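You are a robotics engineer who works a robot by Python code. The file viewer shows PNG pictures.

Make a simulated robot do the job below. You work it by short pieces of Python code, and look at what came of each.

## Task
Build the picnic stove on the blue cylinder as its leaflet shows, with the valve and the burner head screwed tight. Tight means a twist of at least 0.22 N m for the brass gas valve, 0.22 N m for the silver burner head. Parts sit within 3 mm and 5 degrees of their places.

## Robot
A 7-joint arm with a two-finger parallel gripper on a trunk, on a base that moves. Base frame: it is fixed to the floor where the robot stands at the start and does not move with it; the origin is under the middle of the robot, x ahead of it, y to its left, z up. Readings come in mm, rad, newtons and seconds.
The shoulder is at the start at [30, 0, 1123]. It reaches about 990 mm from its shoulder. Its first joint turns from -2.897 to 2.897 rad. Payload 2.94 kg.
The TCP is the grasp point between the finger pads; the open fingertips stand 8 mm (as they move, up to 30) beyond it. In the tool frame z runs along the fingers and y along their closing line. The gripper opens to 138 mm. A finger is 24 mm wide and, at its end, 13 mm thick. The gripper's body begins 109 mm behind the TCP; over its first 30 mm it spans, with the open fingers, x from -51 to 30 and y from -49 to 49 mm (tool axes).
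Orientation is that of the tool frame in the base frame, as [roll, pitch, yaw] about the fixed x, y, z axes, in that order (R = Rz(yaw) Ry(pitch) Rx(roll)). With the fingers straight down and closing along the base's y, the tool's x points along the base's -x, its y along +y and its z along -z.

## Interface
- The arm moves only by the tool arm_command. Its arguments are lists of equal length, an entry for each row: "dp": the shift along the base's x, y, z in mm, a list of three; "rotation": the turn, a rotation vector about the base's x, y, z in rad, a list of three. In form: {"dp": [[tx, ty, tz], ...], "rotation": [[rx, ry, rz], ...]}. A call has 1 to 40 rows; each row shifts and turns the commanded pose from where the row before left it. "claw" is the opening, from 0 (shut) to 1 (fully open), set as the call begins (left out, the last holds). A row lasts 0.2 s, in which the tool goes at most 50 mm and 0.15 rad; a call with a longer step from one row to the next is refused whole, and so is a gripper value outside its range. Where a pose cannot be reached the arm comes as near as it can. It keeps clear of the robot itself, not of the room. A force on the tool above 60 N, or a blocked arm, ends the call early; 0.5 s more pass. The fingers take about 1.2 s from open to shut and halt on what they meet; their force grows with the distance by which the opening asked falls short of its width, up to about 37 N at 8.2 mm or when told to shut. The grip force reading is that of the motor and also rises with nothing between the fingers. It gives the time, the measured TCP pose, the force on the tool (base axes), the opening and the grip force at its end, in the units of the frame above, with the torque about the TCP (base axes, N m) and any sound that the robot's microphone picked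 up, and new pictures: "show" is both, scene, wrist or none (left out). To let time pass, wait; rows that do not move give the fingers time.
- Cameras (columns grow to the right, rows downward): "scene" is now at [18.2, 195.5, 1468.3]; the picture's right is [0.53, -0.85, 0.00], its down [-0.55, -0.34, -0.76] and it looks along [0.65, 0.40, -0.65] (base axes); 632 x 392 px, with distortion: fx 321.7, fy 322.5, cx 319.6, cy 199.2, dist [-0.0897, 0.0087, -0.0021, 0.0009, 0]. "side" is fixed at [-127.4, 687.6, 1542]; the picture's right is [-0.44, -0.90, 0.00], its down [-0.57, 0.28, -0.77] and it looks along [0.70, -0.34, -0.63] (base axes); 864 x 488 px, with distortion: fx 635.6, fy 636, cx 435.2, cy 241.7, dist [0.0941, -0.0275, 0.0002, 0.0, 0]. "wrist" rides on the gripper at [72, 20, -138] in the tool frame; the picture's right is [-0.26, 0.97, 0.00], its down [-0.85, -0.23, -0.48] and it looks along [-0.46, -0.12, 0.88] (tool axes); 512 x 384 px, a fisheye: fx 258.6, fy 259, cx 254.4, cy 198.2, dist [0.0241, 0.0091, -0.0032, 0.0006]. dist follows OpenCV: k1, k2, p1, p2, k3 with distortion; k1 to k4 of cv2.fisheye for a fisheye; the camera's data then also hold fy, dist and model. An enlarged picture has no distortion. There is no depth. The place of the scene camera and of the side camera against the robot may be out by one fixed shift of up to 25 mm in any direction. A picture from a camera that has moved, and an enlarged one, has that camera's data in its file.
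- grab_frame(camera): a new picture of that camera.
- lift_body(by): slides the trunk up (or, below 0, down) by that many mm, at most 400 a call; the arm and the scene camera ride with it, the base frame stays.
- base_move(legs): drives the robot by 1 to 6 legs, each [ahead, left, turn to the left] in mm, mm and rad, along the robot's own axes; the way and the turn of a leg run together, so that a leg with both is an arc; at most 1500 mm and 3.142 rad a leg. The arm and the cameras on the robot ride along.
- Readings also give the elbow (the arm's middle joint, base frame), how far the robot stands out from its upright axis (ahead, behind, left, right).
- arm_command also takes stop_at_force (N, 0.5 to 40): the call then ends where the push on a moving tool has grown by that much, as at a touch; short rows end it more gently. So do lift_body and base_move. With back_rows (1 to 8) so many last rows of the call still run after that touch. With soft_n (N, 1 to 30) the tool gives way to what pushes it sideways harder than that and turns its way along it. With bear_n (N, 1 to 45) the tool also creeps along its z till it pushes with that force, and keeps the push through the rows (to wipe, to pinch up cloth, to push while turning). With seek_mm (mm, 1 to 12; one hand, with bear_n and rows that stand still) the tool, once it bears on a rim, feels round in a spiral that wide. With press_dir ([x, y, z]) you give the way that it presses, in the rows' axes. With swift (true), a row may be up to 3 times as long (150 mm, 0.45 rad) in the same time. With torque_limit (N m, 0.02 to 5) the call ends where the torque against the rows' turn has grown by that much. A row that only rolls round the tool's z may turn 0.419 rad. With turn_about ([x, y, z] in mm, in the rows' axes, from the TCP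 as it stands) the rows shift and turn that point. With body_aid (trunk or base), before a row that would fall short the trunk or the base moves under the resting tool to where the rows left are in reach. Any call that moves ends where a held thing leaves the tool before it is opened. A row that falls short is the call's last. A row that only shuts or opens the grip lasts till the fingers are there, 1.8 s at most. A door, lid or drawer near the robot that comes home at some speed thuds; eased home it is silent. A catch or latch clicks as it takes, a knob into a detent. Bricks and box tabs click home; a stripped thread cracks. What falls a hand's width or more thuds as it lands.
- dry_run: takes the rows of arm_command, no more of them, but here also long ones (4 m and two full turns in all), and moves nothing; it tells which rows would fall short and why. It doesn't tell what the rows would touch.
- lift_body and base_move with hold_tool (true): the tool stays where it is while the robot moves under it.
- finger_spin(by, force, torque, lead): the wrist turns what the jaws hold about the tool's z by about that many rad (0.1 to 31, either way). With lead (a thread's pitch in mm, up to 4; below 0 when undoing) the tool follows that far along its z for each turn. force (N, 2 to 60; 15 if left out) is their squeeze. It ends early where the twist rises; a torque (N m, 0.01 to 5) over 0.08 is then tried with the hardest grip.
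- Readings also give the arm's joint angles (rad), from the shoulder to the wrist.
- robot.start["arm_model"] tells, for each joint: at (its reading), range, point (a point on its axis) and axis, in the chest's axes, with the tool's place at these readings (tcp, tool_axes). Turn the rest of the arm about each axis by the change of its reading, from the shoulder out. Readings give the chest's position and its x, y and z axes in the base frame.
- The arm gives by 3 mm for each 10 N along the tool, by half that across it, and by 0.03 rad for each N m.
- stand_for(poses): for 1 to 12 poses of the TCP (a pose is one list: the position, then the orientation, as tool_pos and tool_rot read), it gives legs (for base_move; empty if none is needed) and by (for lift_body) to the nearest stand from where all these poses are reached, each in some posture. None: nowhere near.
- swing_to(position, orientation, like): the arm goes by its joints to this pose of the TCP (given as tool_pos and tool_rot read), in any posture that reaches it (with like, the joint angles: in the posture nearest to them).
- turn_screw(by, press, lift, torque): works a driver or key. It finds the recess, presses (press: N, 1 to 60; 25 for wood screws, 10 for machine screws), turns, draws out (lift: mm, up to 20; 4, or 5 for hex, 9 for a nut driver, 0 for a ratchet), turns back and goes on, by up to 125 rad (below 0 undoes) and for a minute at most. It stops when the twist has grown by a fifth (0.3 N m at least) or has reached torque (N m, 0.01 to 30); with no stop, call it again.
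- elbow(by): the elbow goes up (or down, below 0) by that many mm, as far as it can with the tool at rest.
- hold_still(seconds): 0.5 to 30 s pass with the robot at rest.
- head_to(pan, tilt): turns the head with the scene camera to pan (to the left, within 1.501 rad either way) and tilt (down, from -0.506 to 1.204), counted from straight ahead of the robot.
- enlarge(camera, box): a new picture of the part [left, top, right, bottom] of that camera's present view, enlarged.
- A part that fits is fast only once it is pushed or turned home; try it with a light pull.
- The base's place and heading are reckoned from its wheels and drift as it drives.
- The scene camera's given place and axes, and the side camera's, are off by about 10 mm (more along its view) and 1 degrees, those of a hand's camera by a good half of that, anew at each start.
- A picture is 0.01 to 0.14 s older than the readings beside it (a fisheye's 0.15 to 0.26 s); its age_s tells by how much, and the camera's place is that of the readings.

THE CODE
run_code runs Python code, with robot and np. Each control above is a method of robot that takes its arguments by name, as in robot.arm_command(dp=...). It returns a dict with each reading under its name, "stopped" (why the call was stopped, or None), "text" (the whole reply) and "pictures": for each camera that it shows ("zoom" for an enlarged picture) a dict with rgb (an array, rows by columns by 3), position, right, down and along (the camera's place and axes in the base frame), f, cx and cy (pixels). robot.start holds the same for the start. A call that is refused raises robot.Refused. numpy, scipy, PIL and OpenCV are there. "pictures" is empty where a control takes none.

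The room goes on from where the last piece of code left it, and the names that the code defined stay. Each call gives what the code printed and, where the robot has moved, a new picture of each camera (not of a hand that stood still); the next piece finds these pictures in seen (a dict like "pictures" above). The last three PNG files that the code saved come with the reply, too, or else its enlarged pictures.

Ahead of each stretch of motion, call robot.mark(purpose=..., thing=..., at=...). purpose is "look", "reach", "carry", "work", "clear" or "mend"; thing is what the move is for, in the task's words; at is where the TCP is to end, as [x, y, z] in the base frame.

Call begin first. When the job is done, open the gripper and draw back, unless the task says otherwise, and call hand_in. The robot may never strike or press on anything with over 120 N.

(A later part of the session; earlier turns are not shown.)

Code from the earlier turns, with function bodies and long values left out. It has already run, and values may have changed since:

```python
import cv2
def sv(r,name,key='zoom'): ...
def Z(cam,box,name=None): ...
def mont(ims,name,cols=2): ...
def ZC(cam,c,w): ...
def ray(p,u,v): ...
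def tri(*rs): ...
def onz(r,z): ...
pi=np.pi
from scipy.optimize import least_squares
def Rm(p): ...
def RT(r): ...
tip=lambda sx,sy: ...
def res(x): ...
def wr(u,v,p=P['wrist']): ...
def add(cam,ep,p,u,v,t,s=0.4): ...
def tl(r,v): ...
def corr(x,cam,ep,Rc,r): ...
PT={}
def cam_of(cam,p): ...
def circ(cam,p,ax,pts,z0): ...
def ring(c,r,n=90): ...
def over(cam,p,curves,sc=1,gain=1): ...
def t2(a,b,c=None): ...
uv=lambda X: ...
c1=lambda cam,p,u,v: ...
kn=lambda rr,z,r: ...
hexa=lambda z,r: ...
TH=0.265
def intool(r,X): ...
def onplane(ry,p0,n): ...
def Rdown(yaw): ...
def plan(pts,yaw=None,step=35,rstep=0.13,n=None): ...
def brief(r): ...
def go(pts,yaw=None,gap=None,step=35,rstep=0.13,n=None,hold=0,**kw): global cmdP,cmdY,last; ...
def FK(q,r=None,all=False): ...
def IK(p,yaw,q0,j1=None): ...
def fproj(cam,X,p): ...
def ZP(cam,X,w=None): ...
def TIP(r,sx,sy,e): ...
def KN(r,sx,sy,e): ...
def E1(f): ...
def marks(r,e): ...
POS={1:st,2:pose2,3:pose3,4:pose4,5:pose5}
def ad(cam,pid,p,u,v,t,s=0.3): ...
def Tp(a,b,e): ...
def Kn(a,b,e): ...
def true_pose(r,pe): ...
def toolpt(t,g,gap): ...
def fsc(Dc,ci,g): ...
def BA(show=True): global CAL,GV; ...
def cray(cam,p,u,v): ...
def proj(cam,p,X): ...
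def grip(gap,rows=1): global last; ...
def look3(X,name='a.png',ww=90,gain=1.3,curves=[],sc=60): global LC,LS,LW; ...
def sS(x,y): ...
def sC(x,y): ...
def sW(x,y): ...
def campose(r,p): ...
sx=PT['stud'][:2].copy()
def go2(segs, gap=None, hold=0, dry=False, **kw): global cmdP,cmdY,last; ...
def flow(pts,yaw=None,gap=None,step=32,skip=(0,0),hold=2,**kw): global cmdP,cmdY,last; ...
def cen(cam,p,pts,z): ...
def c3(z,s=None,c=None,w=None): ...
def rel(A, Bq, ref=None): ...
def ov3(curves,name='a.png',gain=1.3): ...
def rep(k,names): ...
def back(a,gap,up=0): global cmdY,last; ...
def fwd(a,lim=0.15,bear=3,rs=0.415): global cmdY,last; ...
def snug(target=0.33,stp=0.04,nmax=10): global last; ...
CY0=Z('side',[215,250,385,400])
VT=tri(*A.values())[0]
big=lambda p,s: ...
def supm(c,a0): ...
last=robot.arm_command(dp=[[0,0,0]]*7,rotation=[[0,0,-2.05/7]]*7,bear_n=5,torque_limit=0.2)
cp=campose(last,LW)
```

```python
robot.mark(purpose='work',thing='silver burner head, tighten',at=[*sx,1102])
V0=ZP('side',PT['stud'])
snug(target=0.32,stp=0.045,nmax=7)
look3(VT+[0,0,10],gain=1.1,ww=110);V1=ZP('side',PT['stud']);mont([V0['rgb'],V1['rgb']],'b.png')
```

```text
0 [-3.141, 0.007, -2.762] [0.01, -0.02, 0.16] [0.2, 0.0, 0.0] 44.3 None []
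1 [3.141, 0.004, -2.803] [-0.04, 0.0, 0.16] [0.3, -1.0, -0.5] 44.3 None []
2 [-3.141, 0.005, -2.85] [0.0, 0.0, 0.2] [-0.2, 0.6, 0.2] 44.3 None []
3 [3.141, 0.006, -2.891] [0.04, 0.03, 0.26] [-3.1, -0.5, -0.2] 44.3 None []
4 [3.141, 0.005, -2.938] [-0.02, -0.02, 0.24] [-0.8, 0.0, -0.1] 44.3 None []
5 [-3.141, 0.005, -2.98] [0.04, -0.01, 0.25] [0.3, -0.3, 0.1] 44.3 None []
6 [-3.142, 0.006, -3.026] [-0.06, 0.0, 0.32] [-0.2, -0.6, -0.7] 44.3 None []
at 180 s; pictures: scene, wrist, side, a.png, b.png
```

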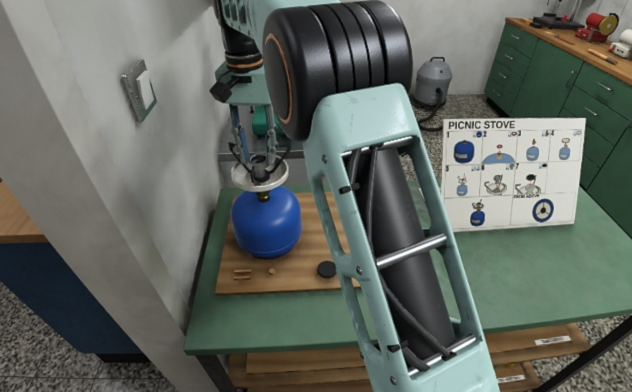

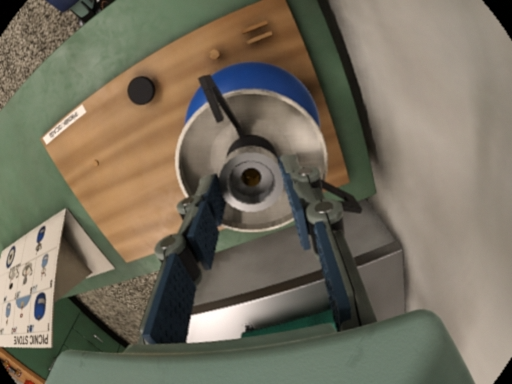

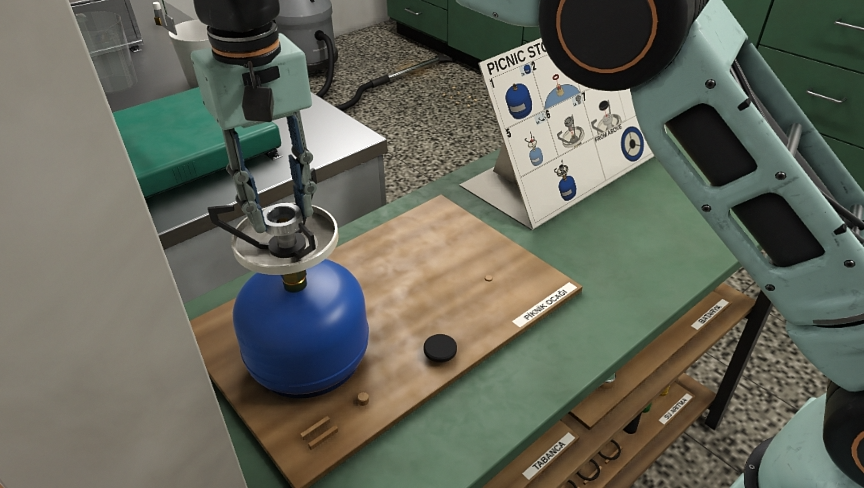

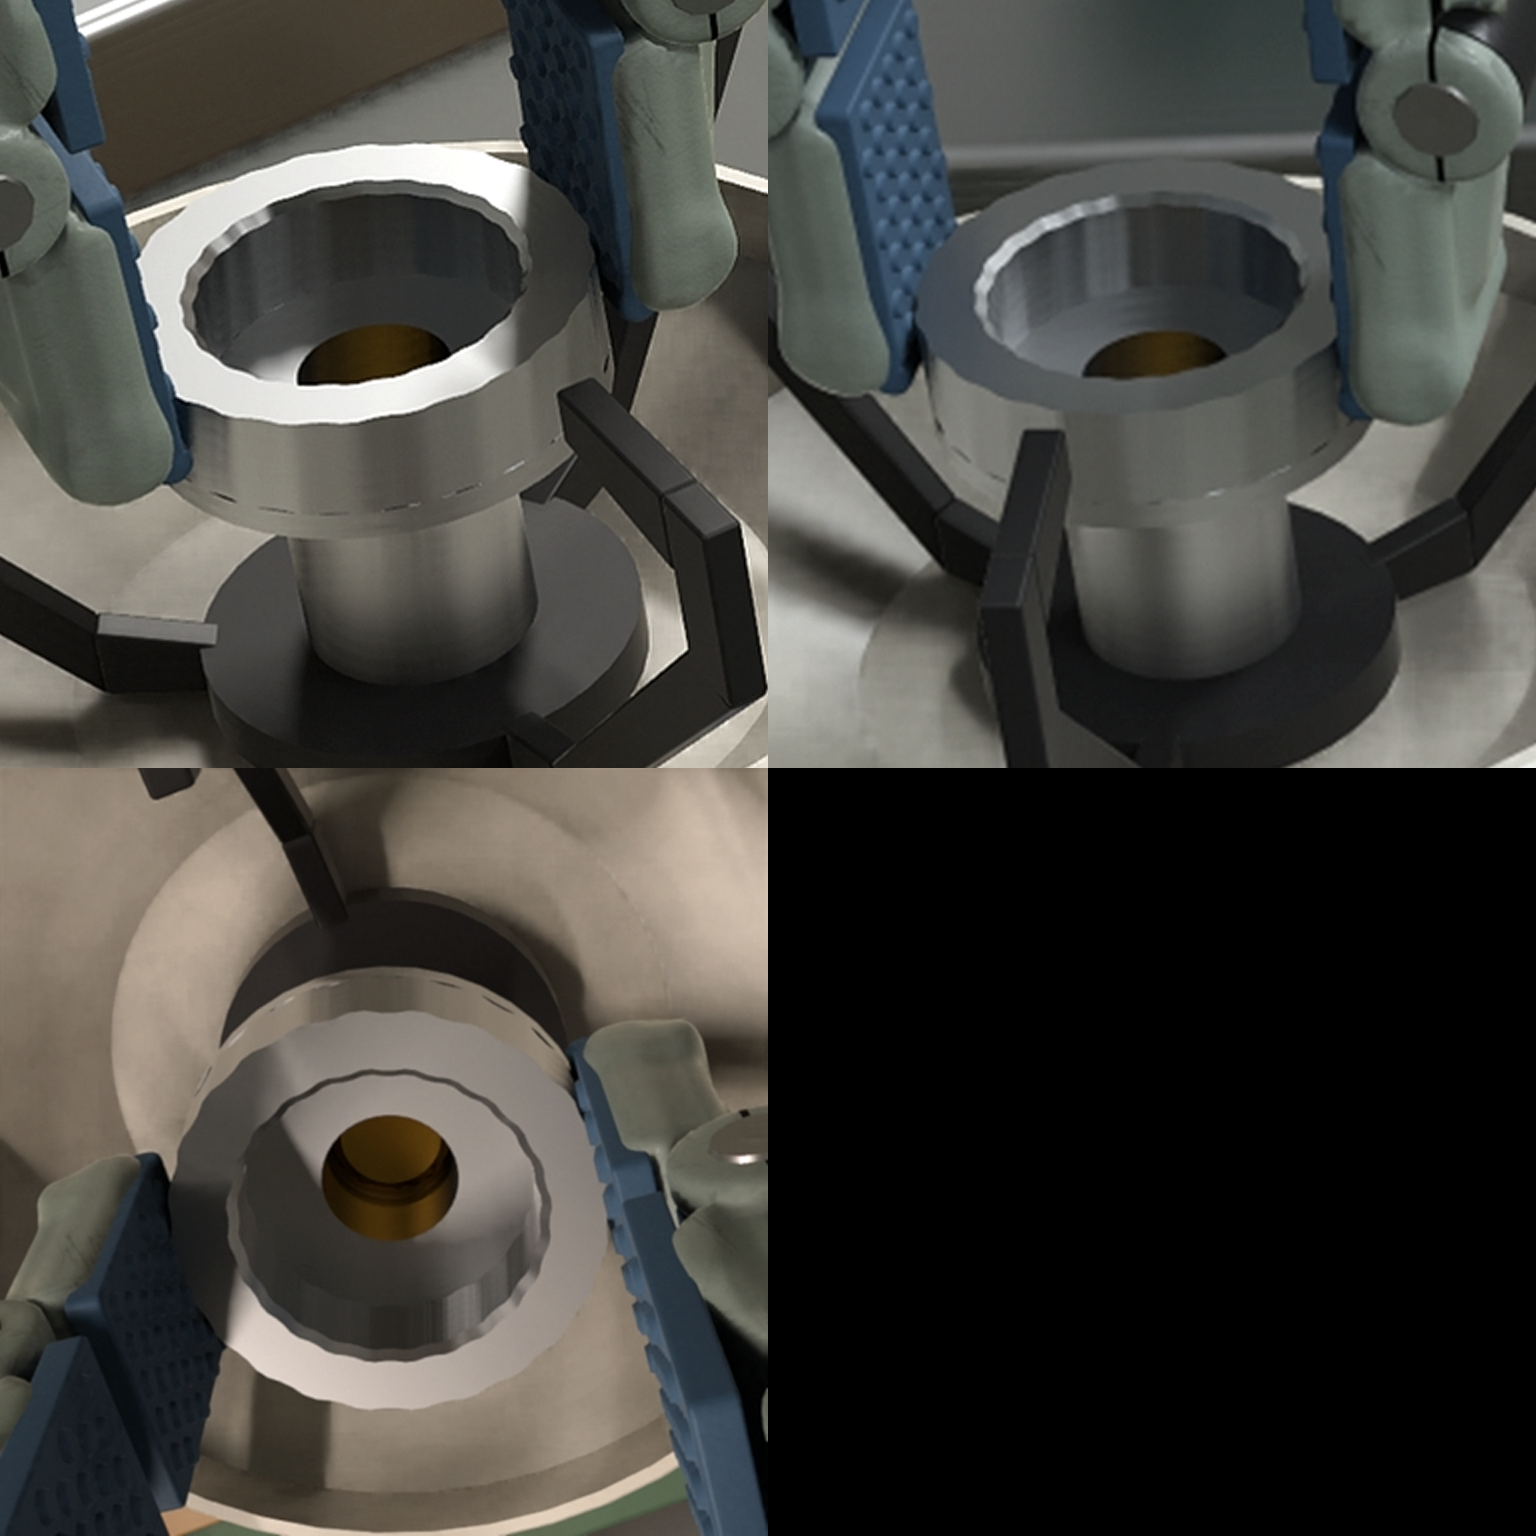

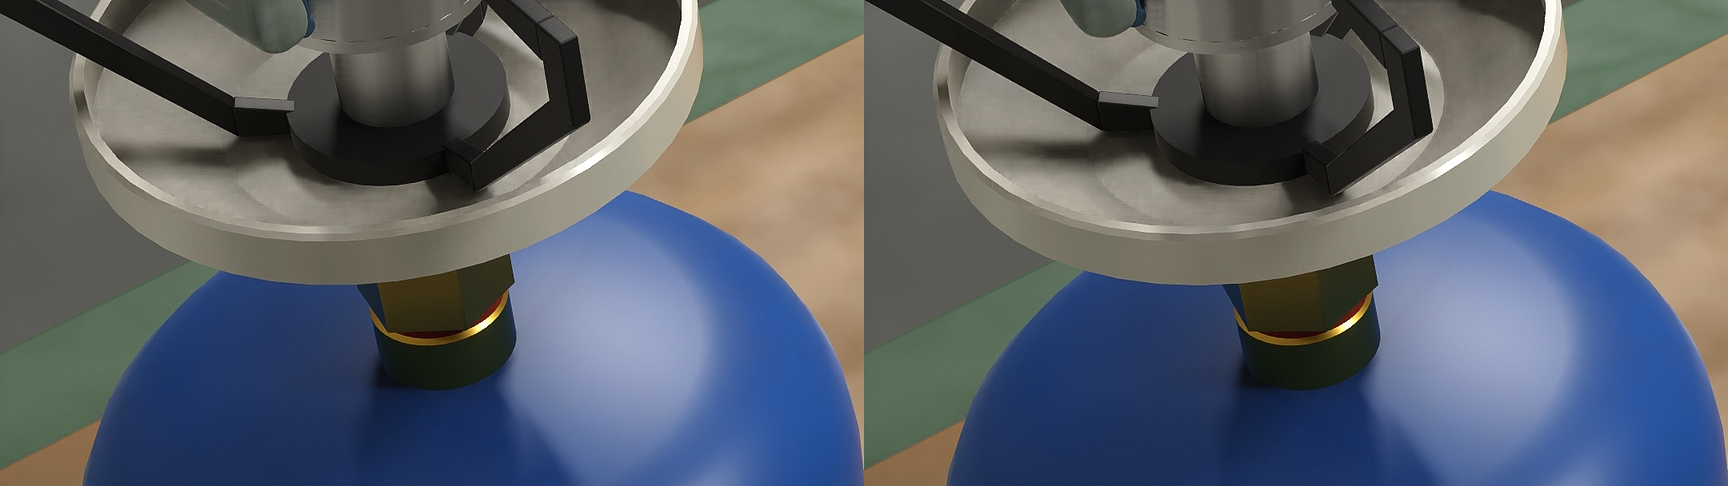

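```python
print(V0['cx'],V1['cx'],V0['cy'],V1['cy'],V0['f'],V1['f'])
a=cv2.GaussianBlur(V0['rgb'].astype(float),(0,0),.7);b=cv2.GaussianBlur(V1['rgb'].astype(float),(0,0),.7)
b=cv2.warpAffine(b,np.array([[1,0,V0['cx']-V1['cx']],[0,1,V0['cy']-V1['cy']]],float),(864,486))
df=np.clip(128+5*(b-a*b.mean()/a.mean()),0,255).astype(np.uint8)
CY1=Z('side',[215,250,385,400]);a=cv2.GaussianBlur(CY0['rgb'].astype(float),(0,0),.7);b=cv2.GaussianBlur(CY1['rgb'].astype(float),(0,0),.7)
df2=np.clip(128+5*(b-a*b[250:].mean()/a[250:].mean()),0,255).astype(np.uint8)
mont([cv2.resize(df,None,fx=1.8,fy=1.8),cv2.resize(df2,None,fx=1.8,fy=1.8)],'a.png',1)
```

```text
1281.7 1281.7 88.2 88.2 3809.1 3809.1
at 180 s; pictures: a.png
```

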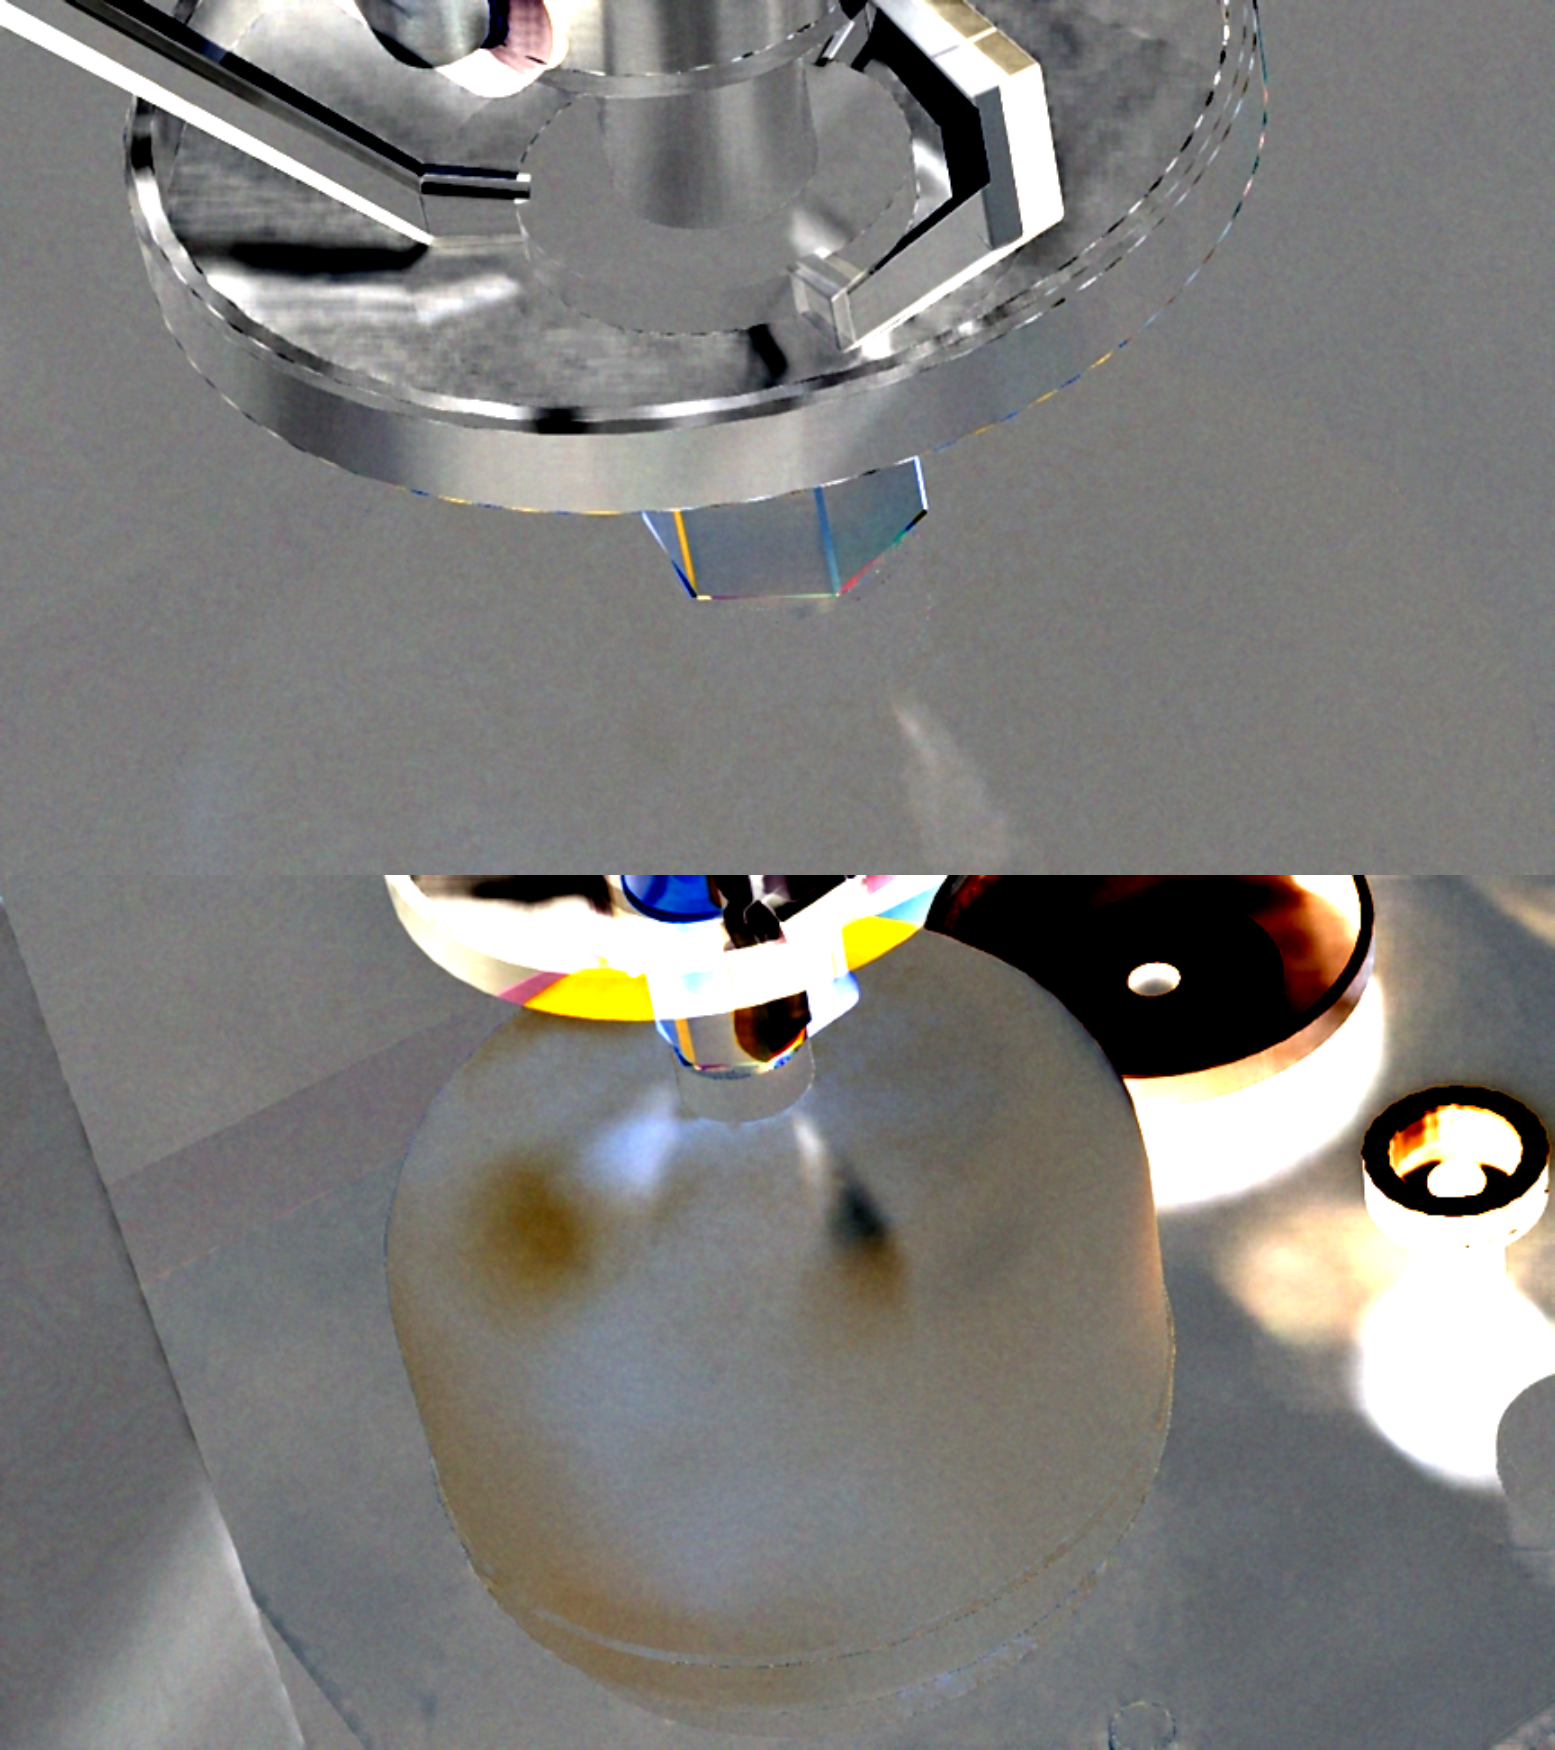

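```python
snug(target=0.45,stp=0.035,nmax=2)
V2=ZP('side',PT['stud']);mont([V1['rgb'],V2['rgb']],'b.png')
```

```text
0 [3.14, 0.006, -3.057] [-0.02, -0.05, 0.34] [0.6, 0.0, 0.5] 44.3 None []
1 [-3.141, 0.004, -3.094] [0.05, -0.04, 0.39] [-3.0, -1.8, 0.5] 44.3 None []
at 182 s; pictures: scene, wrist, side, b.png
```

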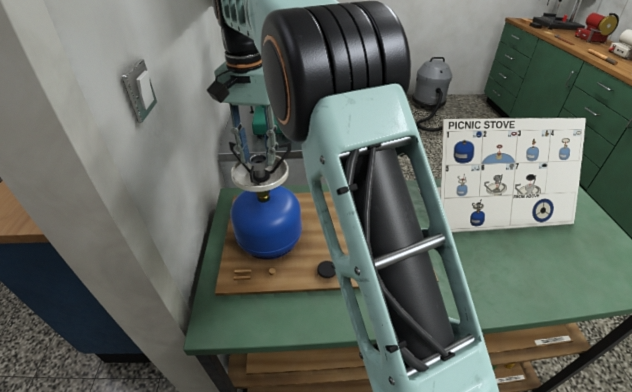

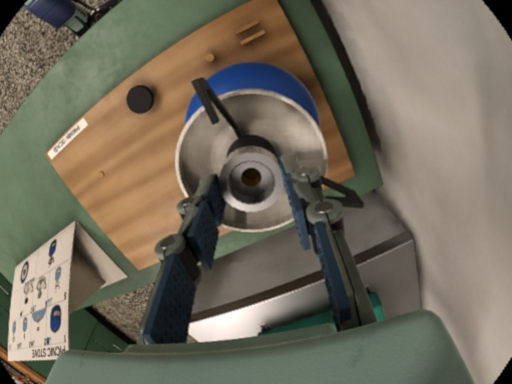

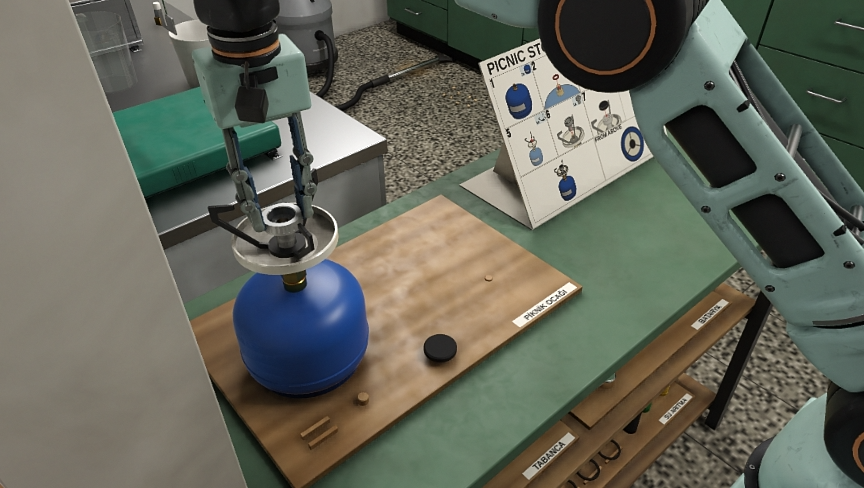

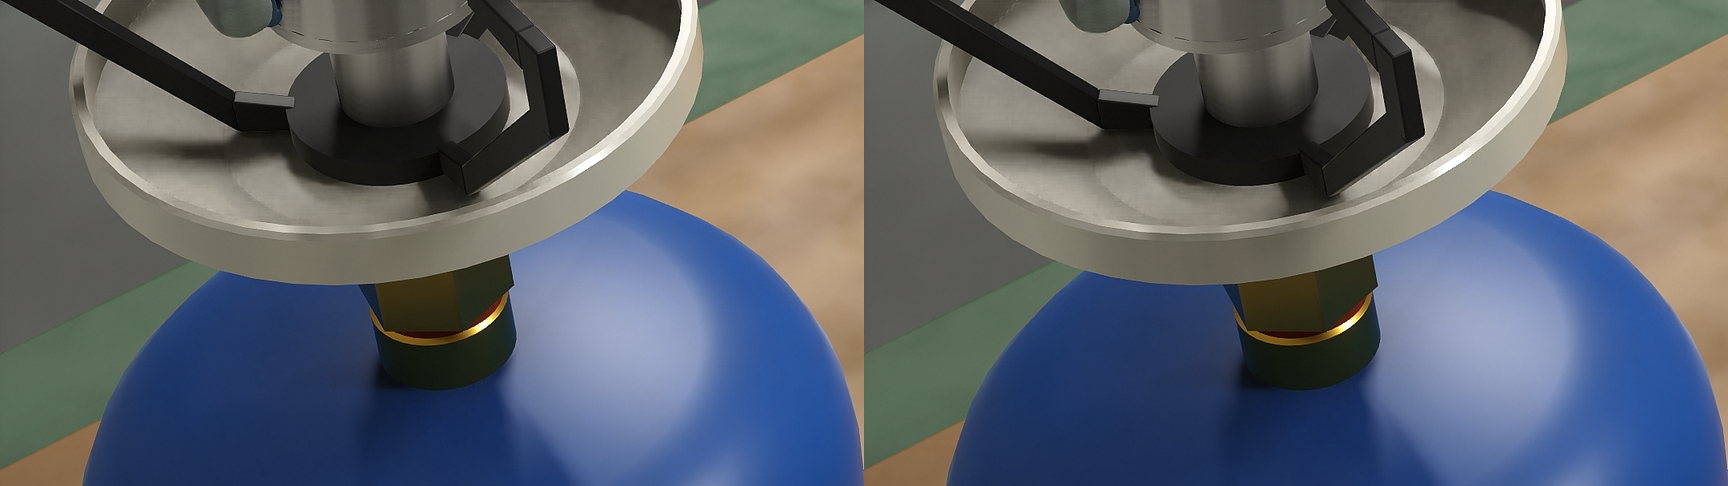

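```python
robot.mark(purpose='clear',thing='silver burner head',at=[*sx,1150])
grip(55)
cmdP=np.array([499.7,589.9,1101.6]);cmdY=-3.107
cx_=PT['cap'][:2]-[0.8,0.0]
robot.mark(purpose='reach',thing='black burner cap',at=[*cx_,869])
flow([np.r_[cmdP[:2],1160],np.r_[cx_,1140],np.r_[cx_,886]],TH-pi,skip=(3,2),hold=3,step=34)
look3(PT['cap'],gain=1.6,ww=110);cp=campose(last,LW);print(cp['tool_pos'],RT(cp)[:,2])
BT=np.array([500.6,589.7,1078.5]);SB=ZP('side',BT);CB=ZP('scene',BT,60);mont([over('side',SB,[ring(BT,16.6)]),over('scene',CB,[ring(BT,16.6)])],'b.png')
```

```text
{'stopped': None, 'clock': 182.1, 'tool_pos': [499.8, 590.7, 1101.8], 'tool_rot': [3.14, 0.006, -3.104], 'force': [0.0, 0.3, -0.3], 'moment': [0.03, 0.01, 0.01], 'finger_gap': 54.9, 'grip_force': 0.0, 'joint angles': [-0.363, 0.691, -0.03, 0.991, 0.017, 1.454, 0.567], 'elbow': [211.1, 387.8, 1378.8], 'chest position': [-25.2, 231.1, 1123.4]}
  >> ['mean force: [-0.62, -0.16, -0.23]', "joints allow a turn about the tool's z of: [2.618, -3.84]"]
{'stopped': None, 'clock': 185.8, 'tool_pos': [426.7, 421.3, 886.7], 'tool_rot': [3.138, 0.004, -2.876], 'force': [0.5, 0.9, 0.5], 'moment': [-0.02, 0.01, 0.02], 'finger_gap': 54.9, 'grip_force': 0.1, 'joint angles': [-0.159, 0.55, -0.026, 1.929, 0.026, 0.661, 0.117], 'elbow': [199.5, 326.7, 1410.6], 'chest position': [-25.2, 231.1, 1123.4]}
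  >> ['mean force: [0.03, 0.23, -1.02]', "joints allow a turn about the tool's z of: [3.665, -4.014]"]
[426.8895 421.5414 886.0434] [ 0.0019  0.0036 -1.    ]
at 186 s; pictures: scene, wrist, side, a.png, b.png
```

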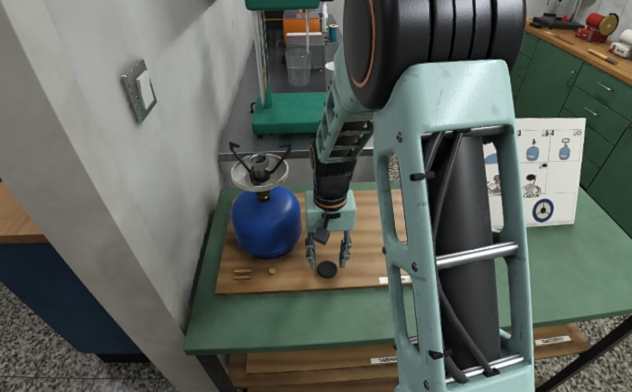

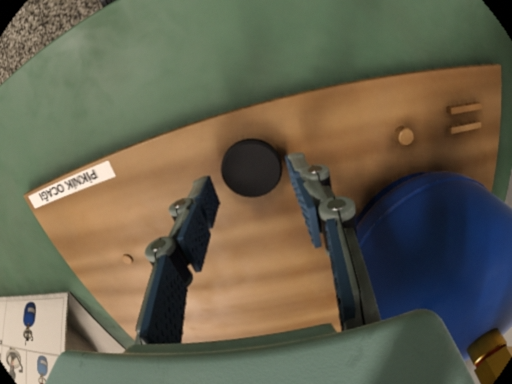

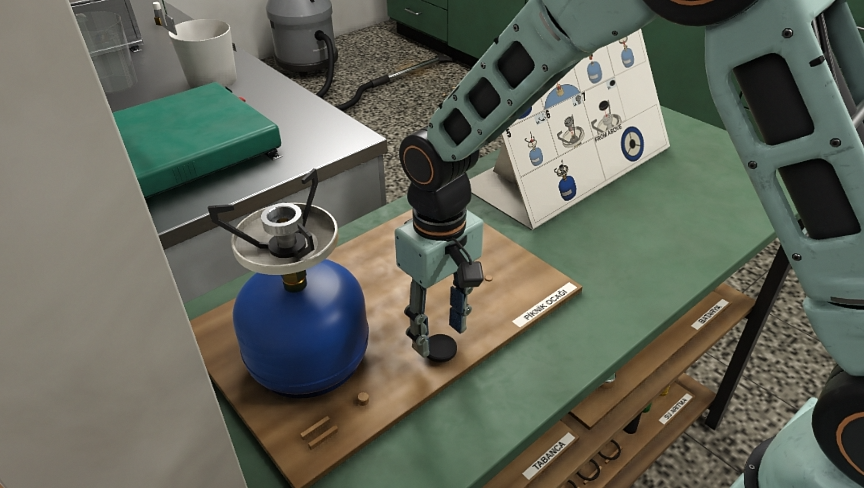

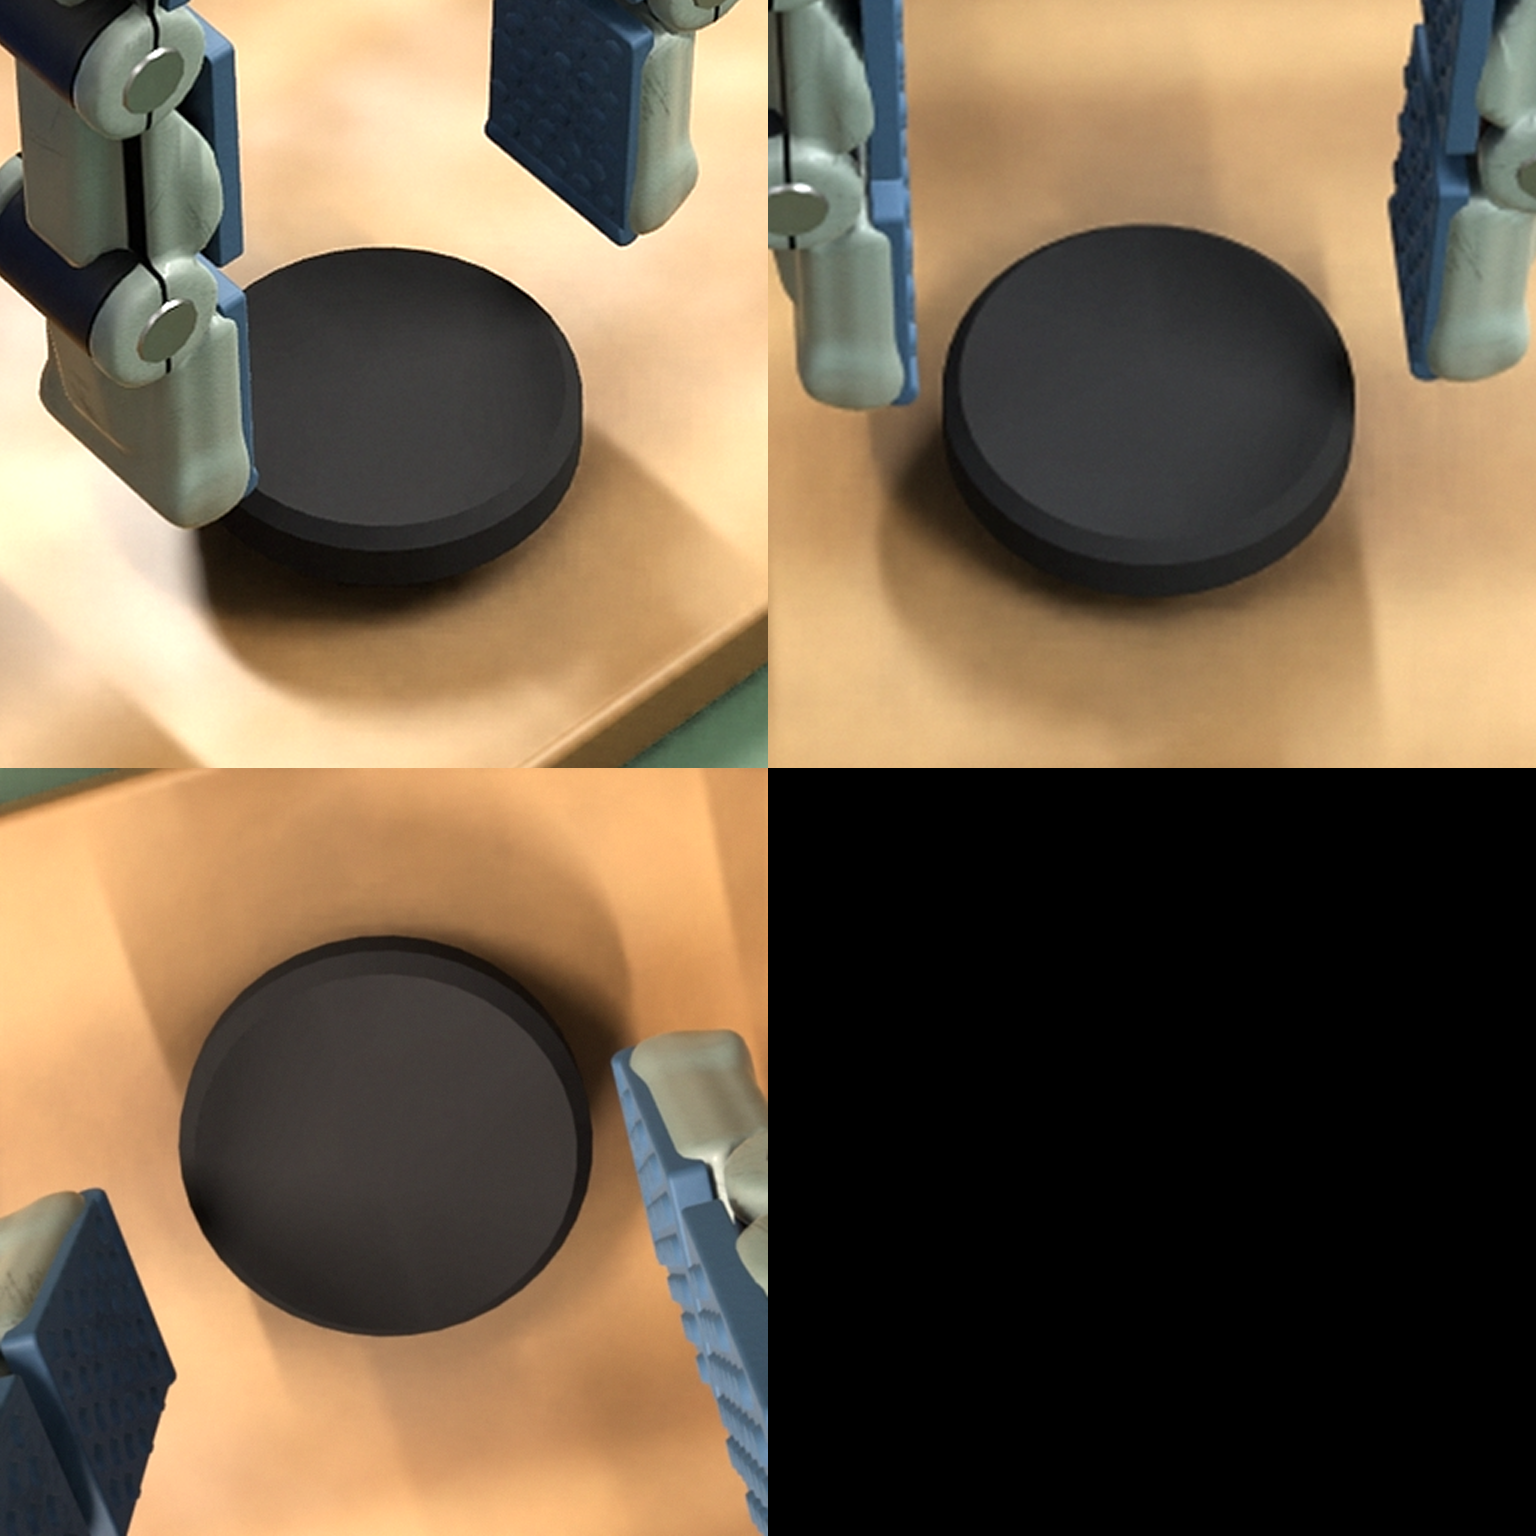

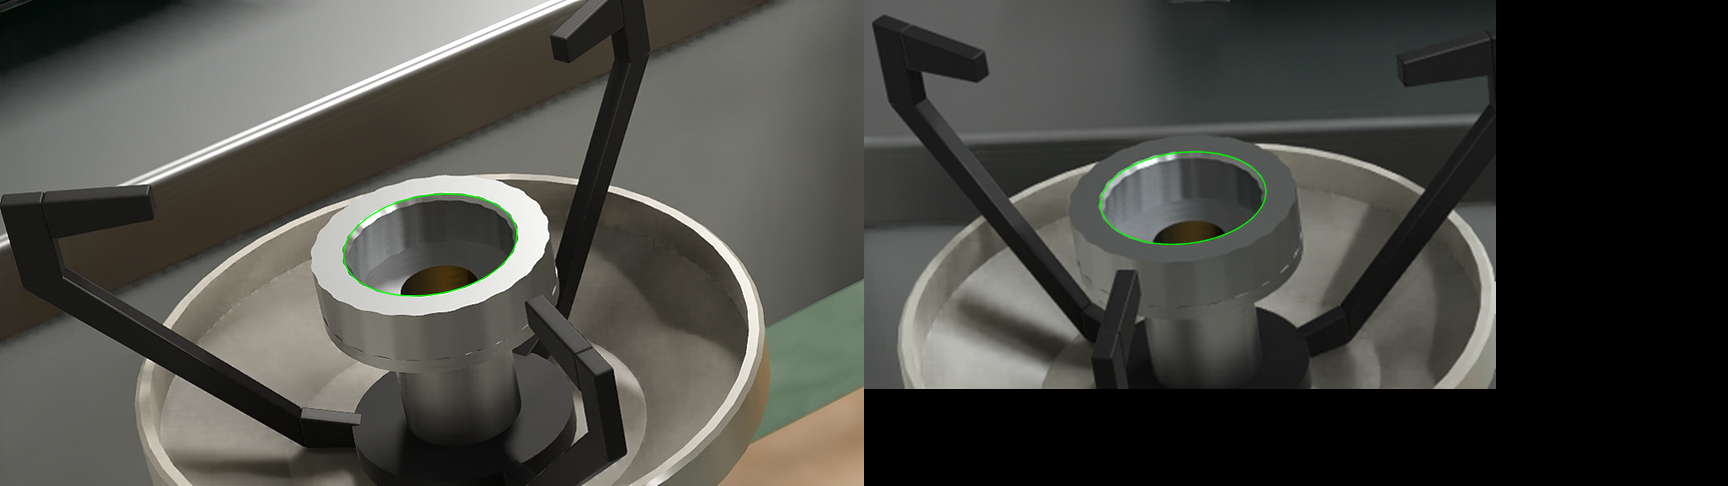

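```python
POS[11]=cp
A=c3(846,[(566,387),(385,248),(385,526),(290,505),(500,494)],[(961,383),(1150,541),(1148,226),(1020,497),(1280,494)],[(195,1150),(578,1150),(387,973),(387,1328)])
for cam,p in (('side',LS),('scene',LC),('wrist',LW)): ad(cam,11,p,*proj(cam,p,onz(A[cam],846))[0],'cap',.25)
ad('side',11,LS,*sS(167,331),Kn(1,1,'e56'));ad('side',11,LS,*sS(623,245),Tp(1,-1,'e56'),.6);ad('side',11,LS,*sS(485,131),Tp(-1,-1,'e56'),.6);ad('scene',11,LC,*sC(793,210),Kn(1,1,'e56'));ad('scene',11,LC,*sC(917,402),Tp(1,1,'e56'),.6);ad('scene',11,LC,*sC(1412,377),Tp(1,-1,'e56'),.6)
ad('wrist',11,LW,*sW(102,1190),Tp(1,-1,'e56'),.5);ad('wrist',11,LW,*sW(176,1377),Tp(-1,-1,'e56'),.5);ad('wrist',11,LW,*sW(612,1054),Tp(1,1,'e56'),.5)
BA(False);rep(11,['cap'])
print(circ('side',LS,PT['cap'],[sS(*q) for q in[(582,400),(385,550),(520,505)]],844),circ('side',LS,PT['cap'],[sS(*q) for q in[(582,432),(385,584),(520,541)]],839))
```

```text
side [424.87 421.72 846.  ] 21.32
   scene [424.7  422.04 846.  ] 21.43
   wrist [424.45 421.88 846.  ] 21.41
(array([424.2, 422. , 846.7]), [0.1, 0.0, 0.1])
true [427.28 421.61 885.68] cmd [424.08 421.67 886.  ] axis [ 0.0018  0.0028 -1.    ] {'e138': 7.99, 'e34': 29.36, 'hw': 11.94, 'ty': 0.27, 'kx': 13.15, 'ky': 13.55, 'kz': -36.17, 'ky138': 13.19, 'kz138': -36.67, 'k0': 0.0, 'k1': 0.0, 'k2': -0.0, 'e27': 28.95, 'e56': 28.27}
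cap [424.71 421.82 846.08] tool [ 2.53  0.79 39.59] world [ -2.57   0.21 -39.59]
(array([844.2,  23.1]), np.float64(0.2)) (array([838.3,  23.2]), np.float64(0.1))
at 186 s; pictures: none, as the robot has not moved
```

```python
cmdP=cmdP+[2.0,0,0]
dp,ro=plan([cmdP+[-2.55,0.2,-17.5]],step=6);ro=[[-0.002/len(ro),0.001/len(ro),0]]*len(ro)
last=robot.arm_command(dp=dp,rotation=ro,stop_at_force=5);brief(last);cmdP=cmdP+[-2.55,0.2,-17.5]
if not last['stopped']:
    grip(40.5,2)
    if 43<last['finger_gap']<48:
        robot.mark(purpose='carry',thing='black burner cap onto the burner head',at=[*sx,1108])
        t=np.array([499.6,589.7])
        if flow([np.r_[cmdP[:2],1150],np.r_[t,1154],np.r_[t,1119]],hold=3,step=32):
            look3(BT+[0,0,8],gain=1.5,ww=110);cp=campose(last,LW);print(cp['tool_pos'],RT(cp)[:,2])
```

```text
{'stopped': None, 'clock': 187.0, 'tool_pos': [423.3, 422.0, 867.8], 'tool_rot': [3.138, 0.004, -2.876], 'force': [1.1, -0.8, -0.7], 'moment': [0.0, 0.02, -0.01], 'finger_gap': 54.9, 'grip_force': 0.0, 'joint angles': [-0.161, 0.581, -0.024, 1.941, 0.028, 0.618, 0.119], 'elbow': [211.1, 331.4, 1405.1], 'chest position': [-25.2, 231.2, 1123.4]}
  >> ["joints allow a turn about the tool's z of: [3.665, -4.014]"]
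{'stopped': None, 'clock': 188.2, 'tool_pos': [423.3, 422.0, 867.8], 'tool_rot': [3.14, 0.004, -2.876], 'force': [-0.7, 0.2, -0.9], 'moment': [0.01, 0.0, 0.03], 'finger_gap': 46.8, 'grip_force': 21.7, 'joint angles': [-0.162, 0.581, -0.026, 1.941, 0.028, 0.618, 0.12], 'elbow': [211.1, 331.4, 1405.1], 'chest position': [-25.2, 231.1, 1123.4]}
  >> ['mean force: [-0.09, 0.12, 0.06]', "joints allow a turn about the tool's z of: [3.665, -4.014]"]
{'stopped': None, 'clock': 192.1, 'tool_pos': [499.2, 590.6, 1119.9], 'tool_rot': [3.138, 0.004, -2.876], 'force': [0.4, 0.3, -1.3], 'moment': [-0.01, 0.01, 0.01], 'finger_gap': 46.8, 'grip_force': 21.9, 'joint angles': [-0.337, 0.688, 0.023, 0.948, -0.012, 1.501, 0.356], 'elbow': [212.5, 384.4, 1380.7], 'chest position': [-25.2, 231.2, 1123.4]}
  >> ['mean force: [0.06, 0.26, -1.41]', "joints allow a turn about the tool's z of: [2.793, -3.665]"]
[ 499.4917  590.0914 1119.2558] [ 0.0034  0.0048 -1.    ]
at 192 s; pictures: scene, wrist, side, a.png
```

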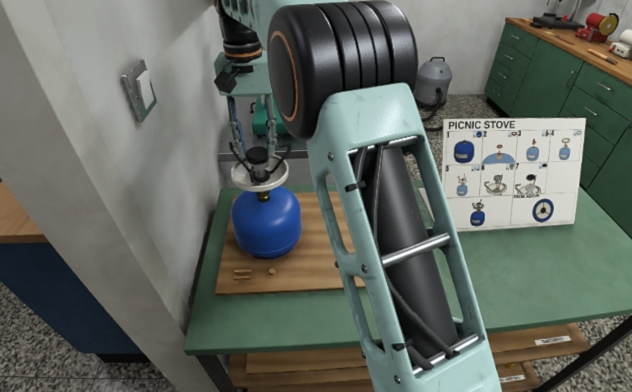

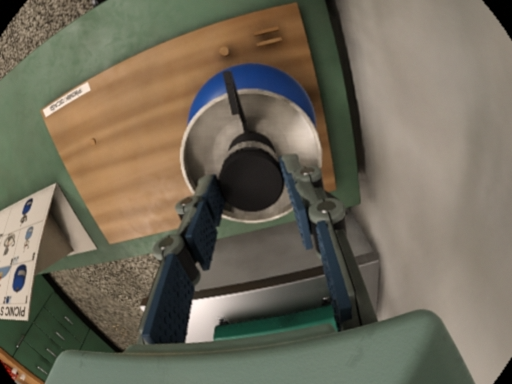

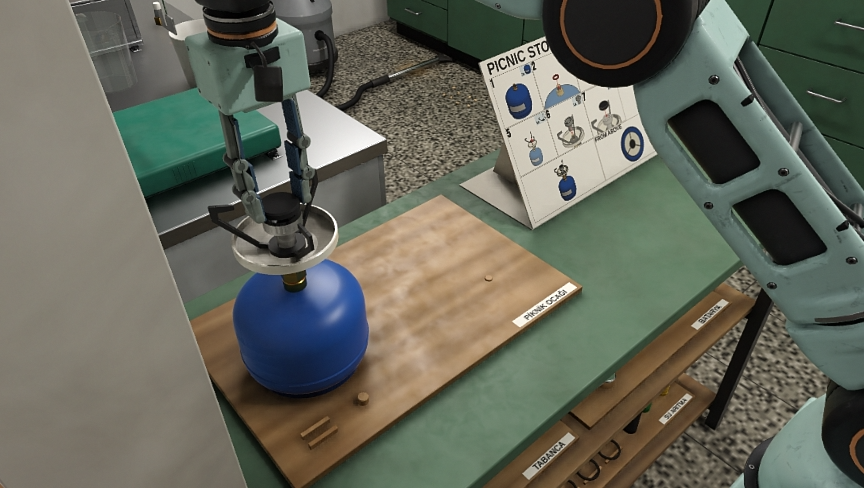

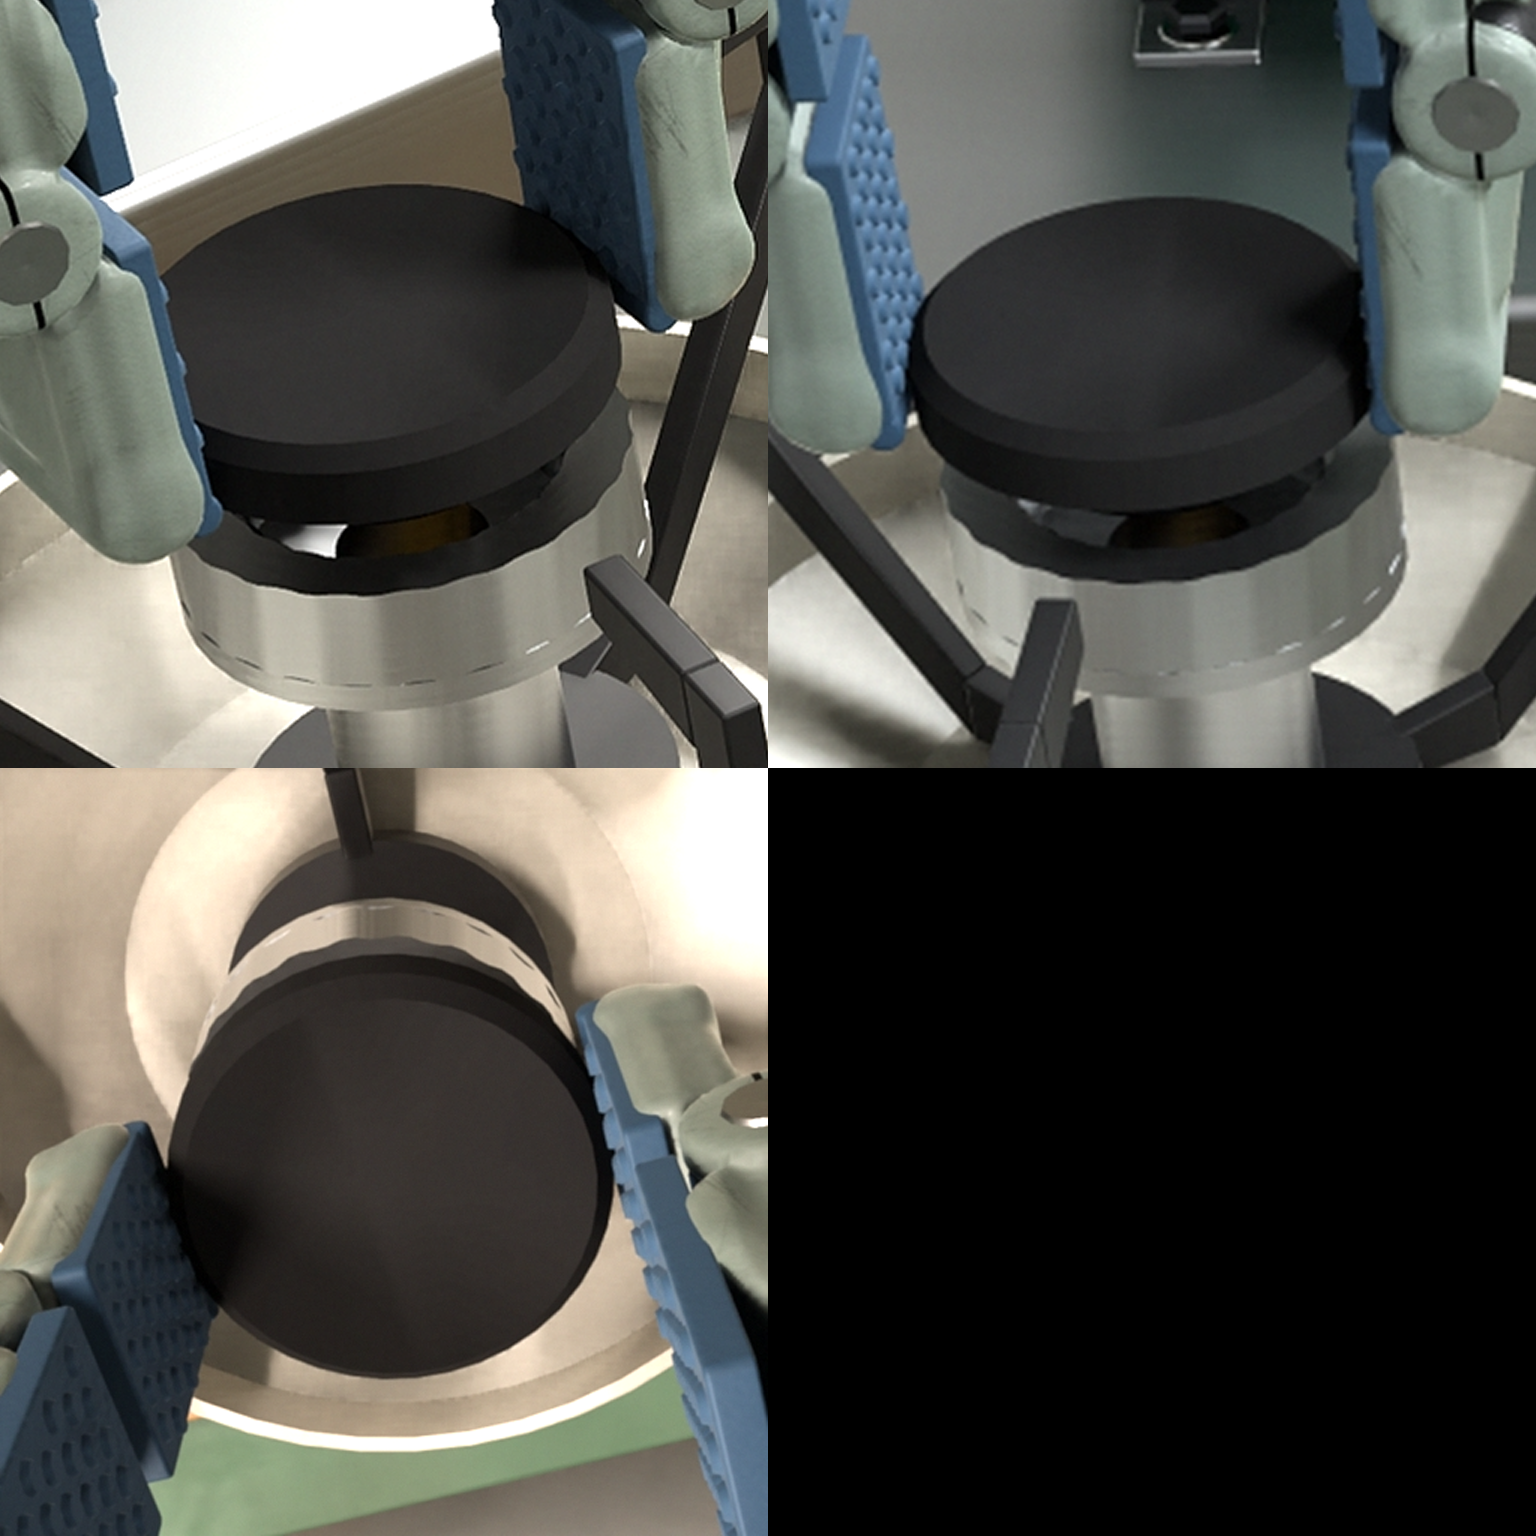

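```python
A=c3(1097.3,[(586,280),(400,185),(330,444),(500,394),(210,428)],[(923,327),(1160,197),(1115,432),(1280,390),(1000,417)],[(183,1185),(598,1185),(390,998),(390,1371)])
def cfix(cam,p,f,pts,z,r):
    Q=np.array([onz(cray(cam,p,*f(*q)),z)[:2] for q in pts]);s=least_squares(lambda x:np.linalg.norm(Q-x,axis=1)-r,BT[:2]);c=np.r_[s.x,z];print(cam,c.round(2),s.fun.round(1))
    o=cray(cam,p,0,0)[0];return o,(c-o)/np.linalg.norm(c-o)
Bq={'side':cfix('side',LS,sS,[(632,430),(350,594),(220,572),(520,556),(600,500)],1078.5,22.9),'scene':cfix('scene',LC,sC,[(1130,582),(1000,548),(1300,545),(1385,465),(950,495)],1078.5,22.9),'wrist':cfix('wrist',LW,sW,[(390,937),(260,978),(520,976)],1078.5,22.9)}
d=rel(A,Bq)
```

```text
side [ 498.12  590.71 1097.3 ] 21.25
   scene [ 498.19  589.66 1097.3 ] 21.25
   wrist [ 499.67  590.34 1097.3 ] 21.29
(array([ 500.2,  590.4, 1095.9]), [0.1, 0.1, 0.1])
side [ 500.77  589.71 1078.5 ] [ 0.1 -0.2  0.2 -0.1  0.1]
scene [ 501.72  589.99 1078.5 ] [ 0.4 -0.2 -0.  -0.5 -0.4]
wrist [ 500.92  590.4  1078.5 ] [-0.2  0.1  0.1]
rel [-0.74  0.48 17.27] [0.3, 0.5, 0.6]
at 192 s; pictures: none, as the robot has not moved
```

```python
XY=cmdP[:2]+[0.6,-0.55]
last=robot.arm_command(dp=[[0.6,-0.55,-0.8]]+[[0,0,-1.5]]*9,rotation=[[0,0,0]]*10,stop_at_force=6);brief(last)
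look3(BT+[0,0,8],gain=1.5,ww=110,curves=[ring(BT+[0,0,7.8],21.3)]);cp=campose(last,LW);print(cp['tool_pos'],RT(cp)[:,2])
```

```text
{'stopped': "stopped in row 10: the force on the tool changed by as much as was asked; the commanded pose now lies on the row's line, as far along as the tool got", 'clock': 194.8, 'tool_pos': [499.3, 588.5, 1109.7], 'tool_rot': [3.138, 0.004, -2.876], 'force': [0.1, -0.4, 0.1], 'moment': [0.01, -0.06, 0.02], 'finger_gap': 46.8, 'grip_force': 21.1, 'joint angles': [-0.335, 0.686, 0.023, 0.979, -0.014, 1.471, 0.354], 'elbow': [212.1, 387.0, 1381.1], 'chest position': [-25.2, 231.1, 1123.4]}
  >> ["joints allow a turn about the tool's z of: [2.793, -3.665]", "stopped in row 10: the force on the tool changed by as much as was asked; the commanded pose now lies on the row's line, as far along as the tool got"]
[ 500.4848  589.4308 1109.9054] [ 0.004   0.0041 -1.    ]
at 195 s; pictures: scene, wrist, side, a.png
```

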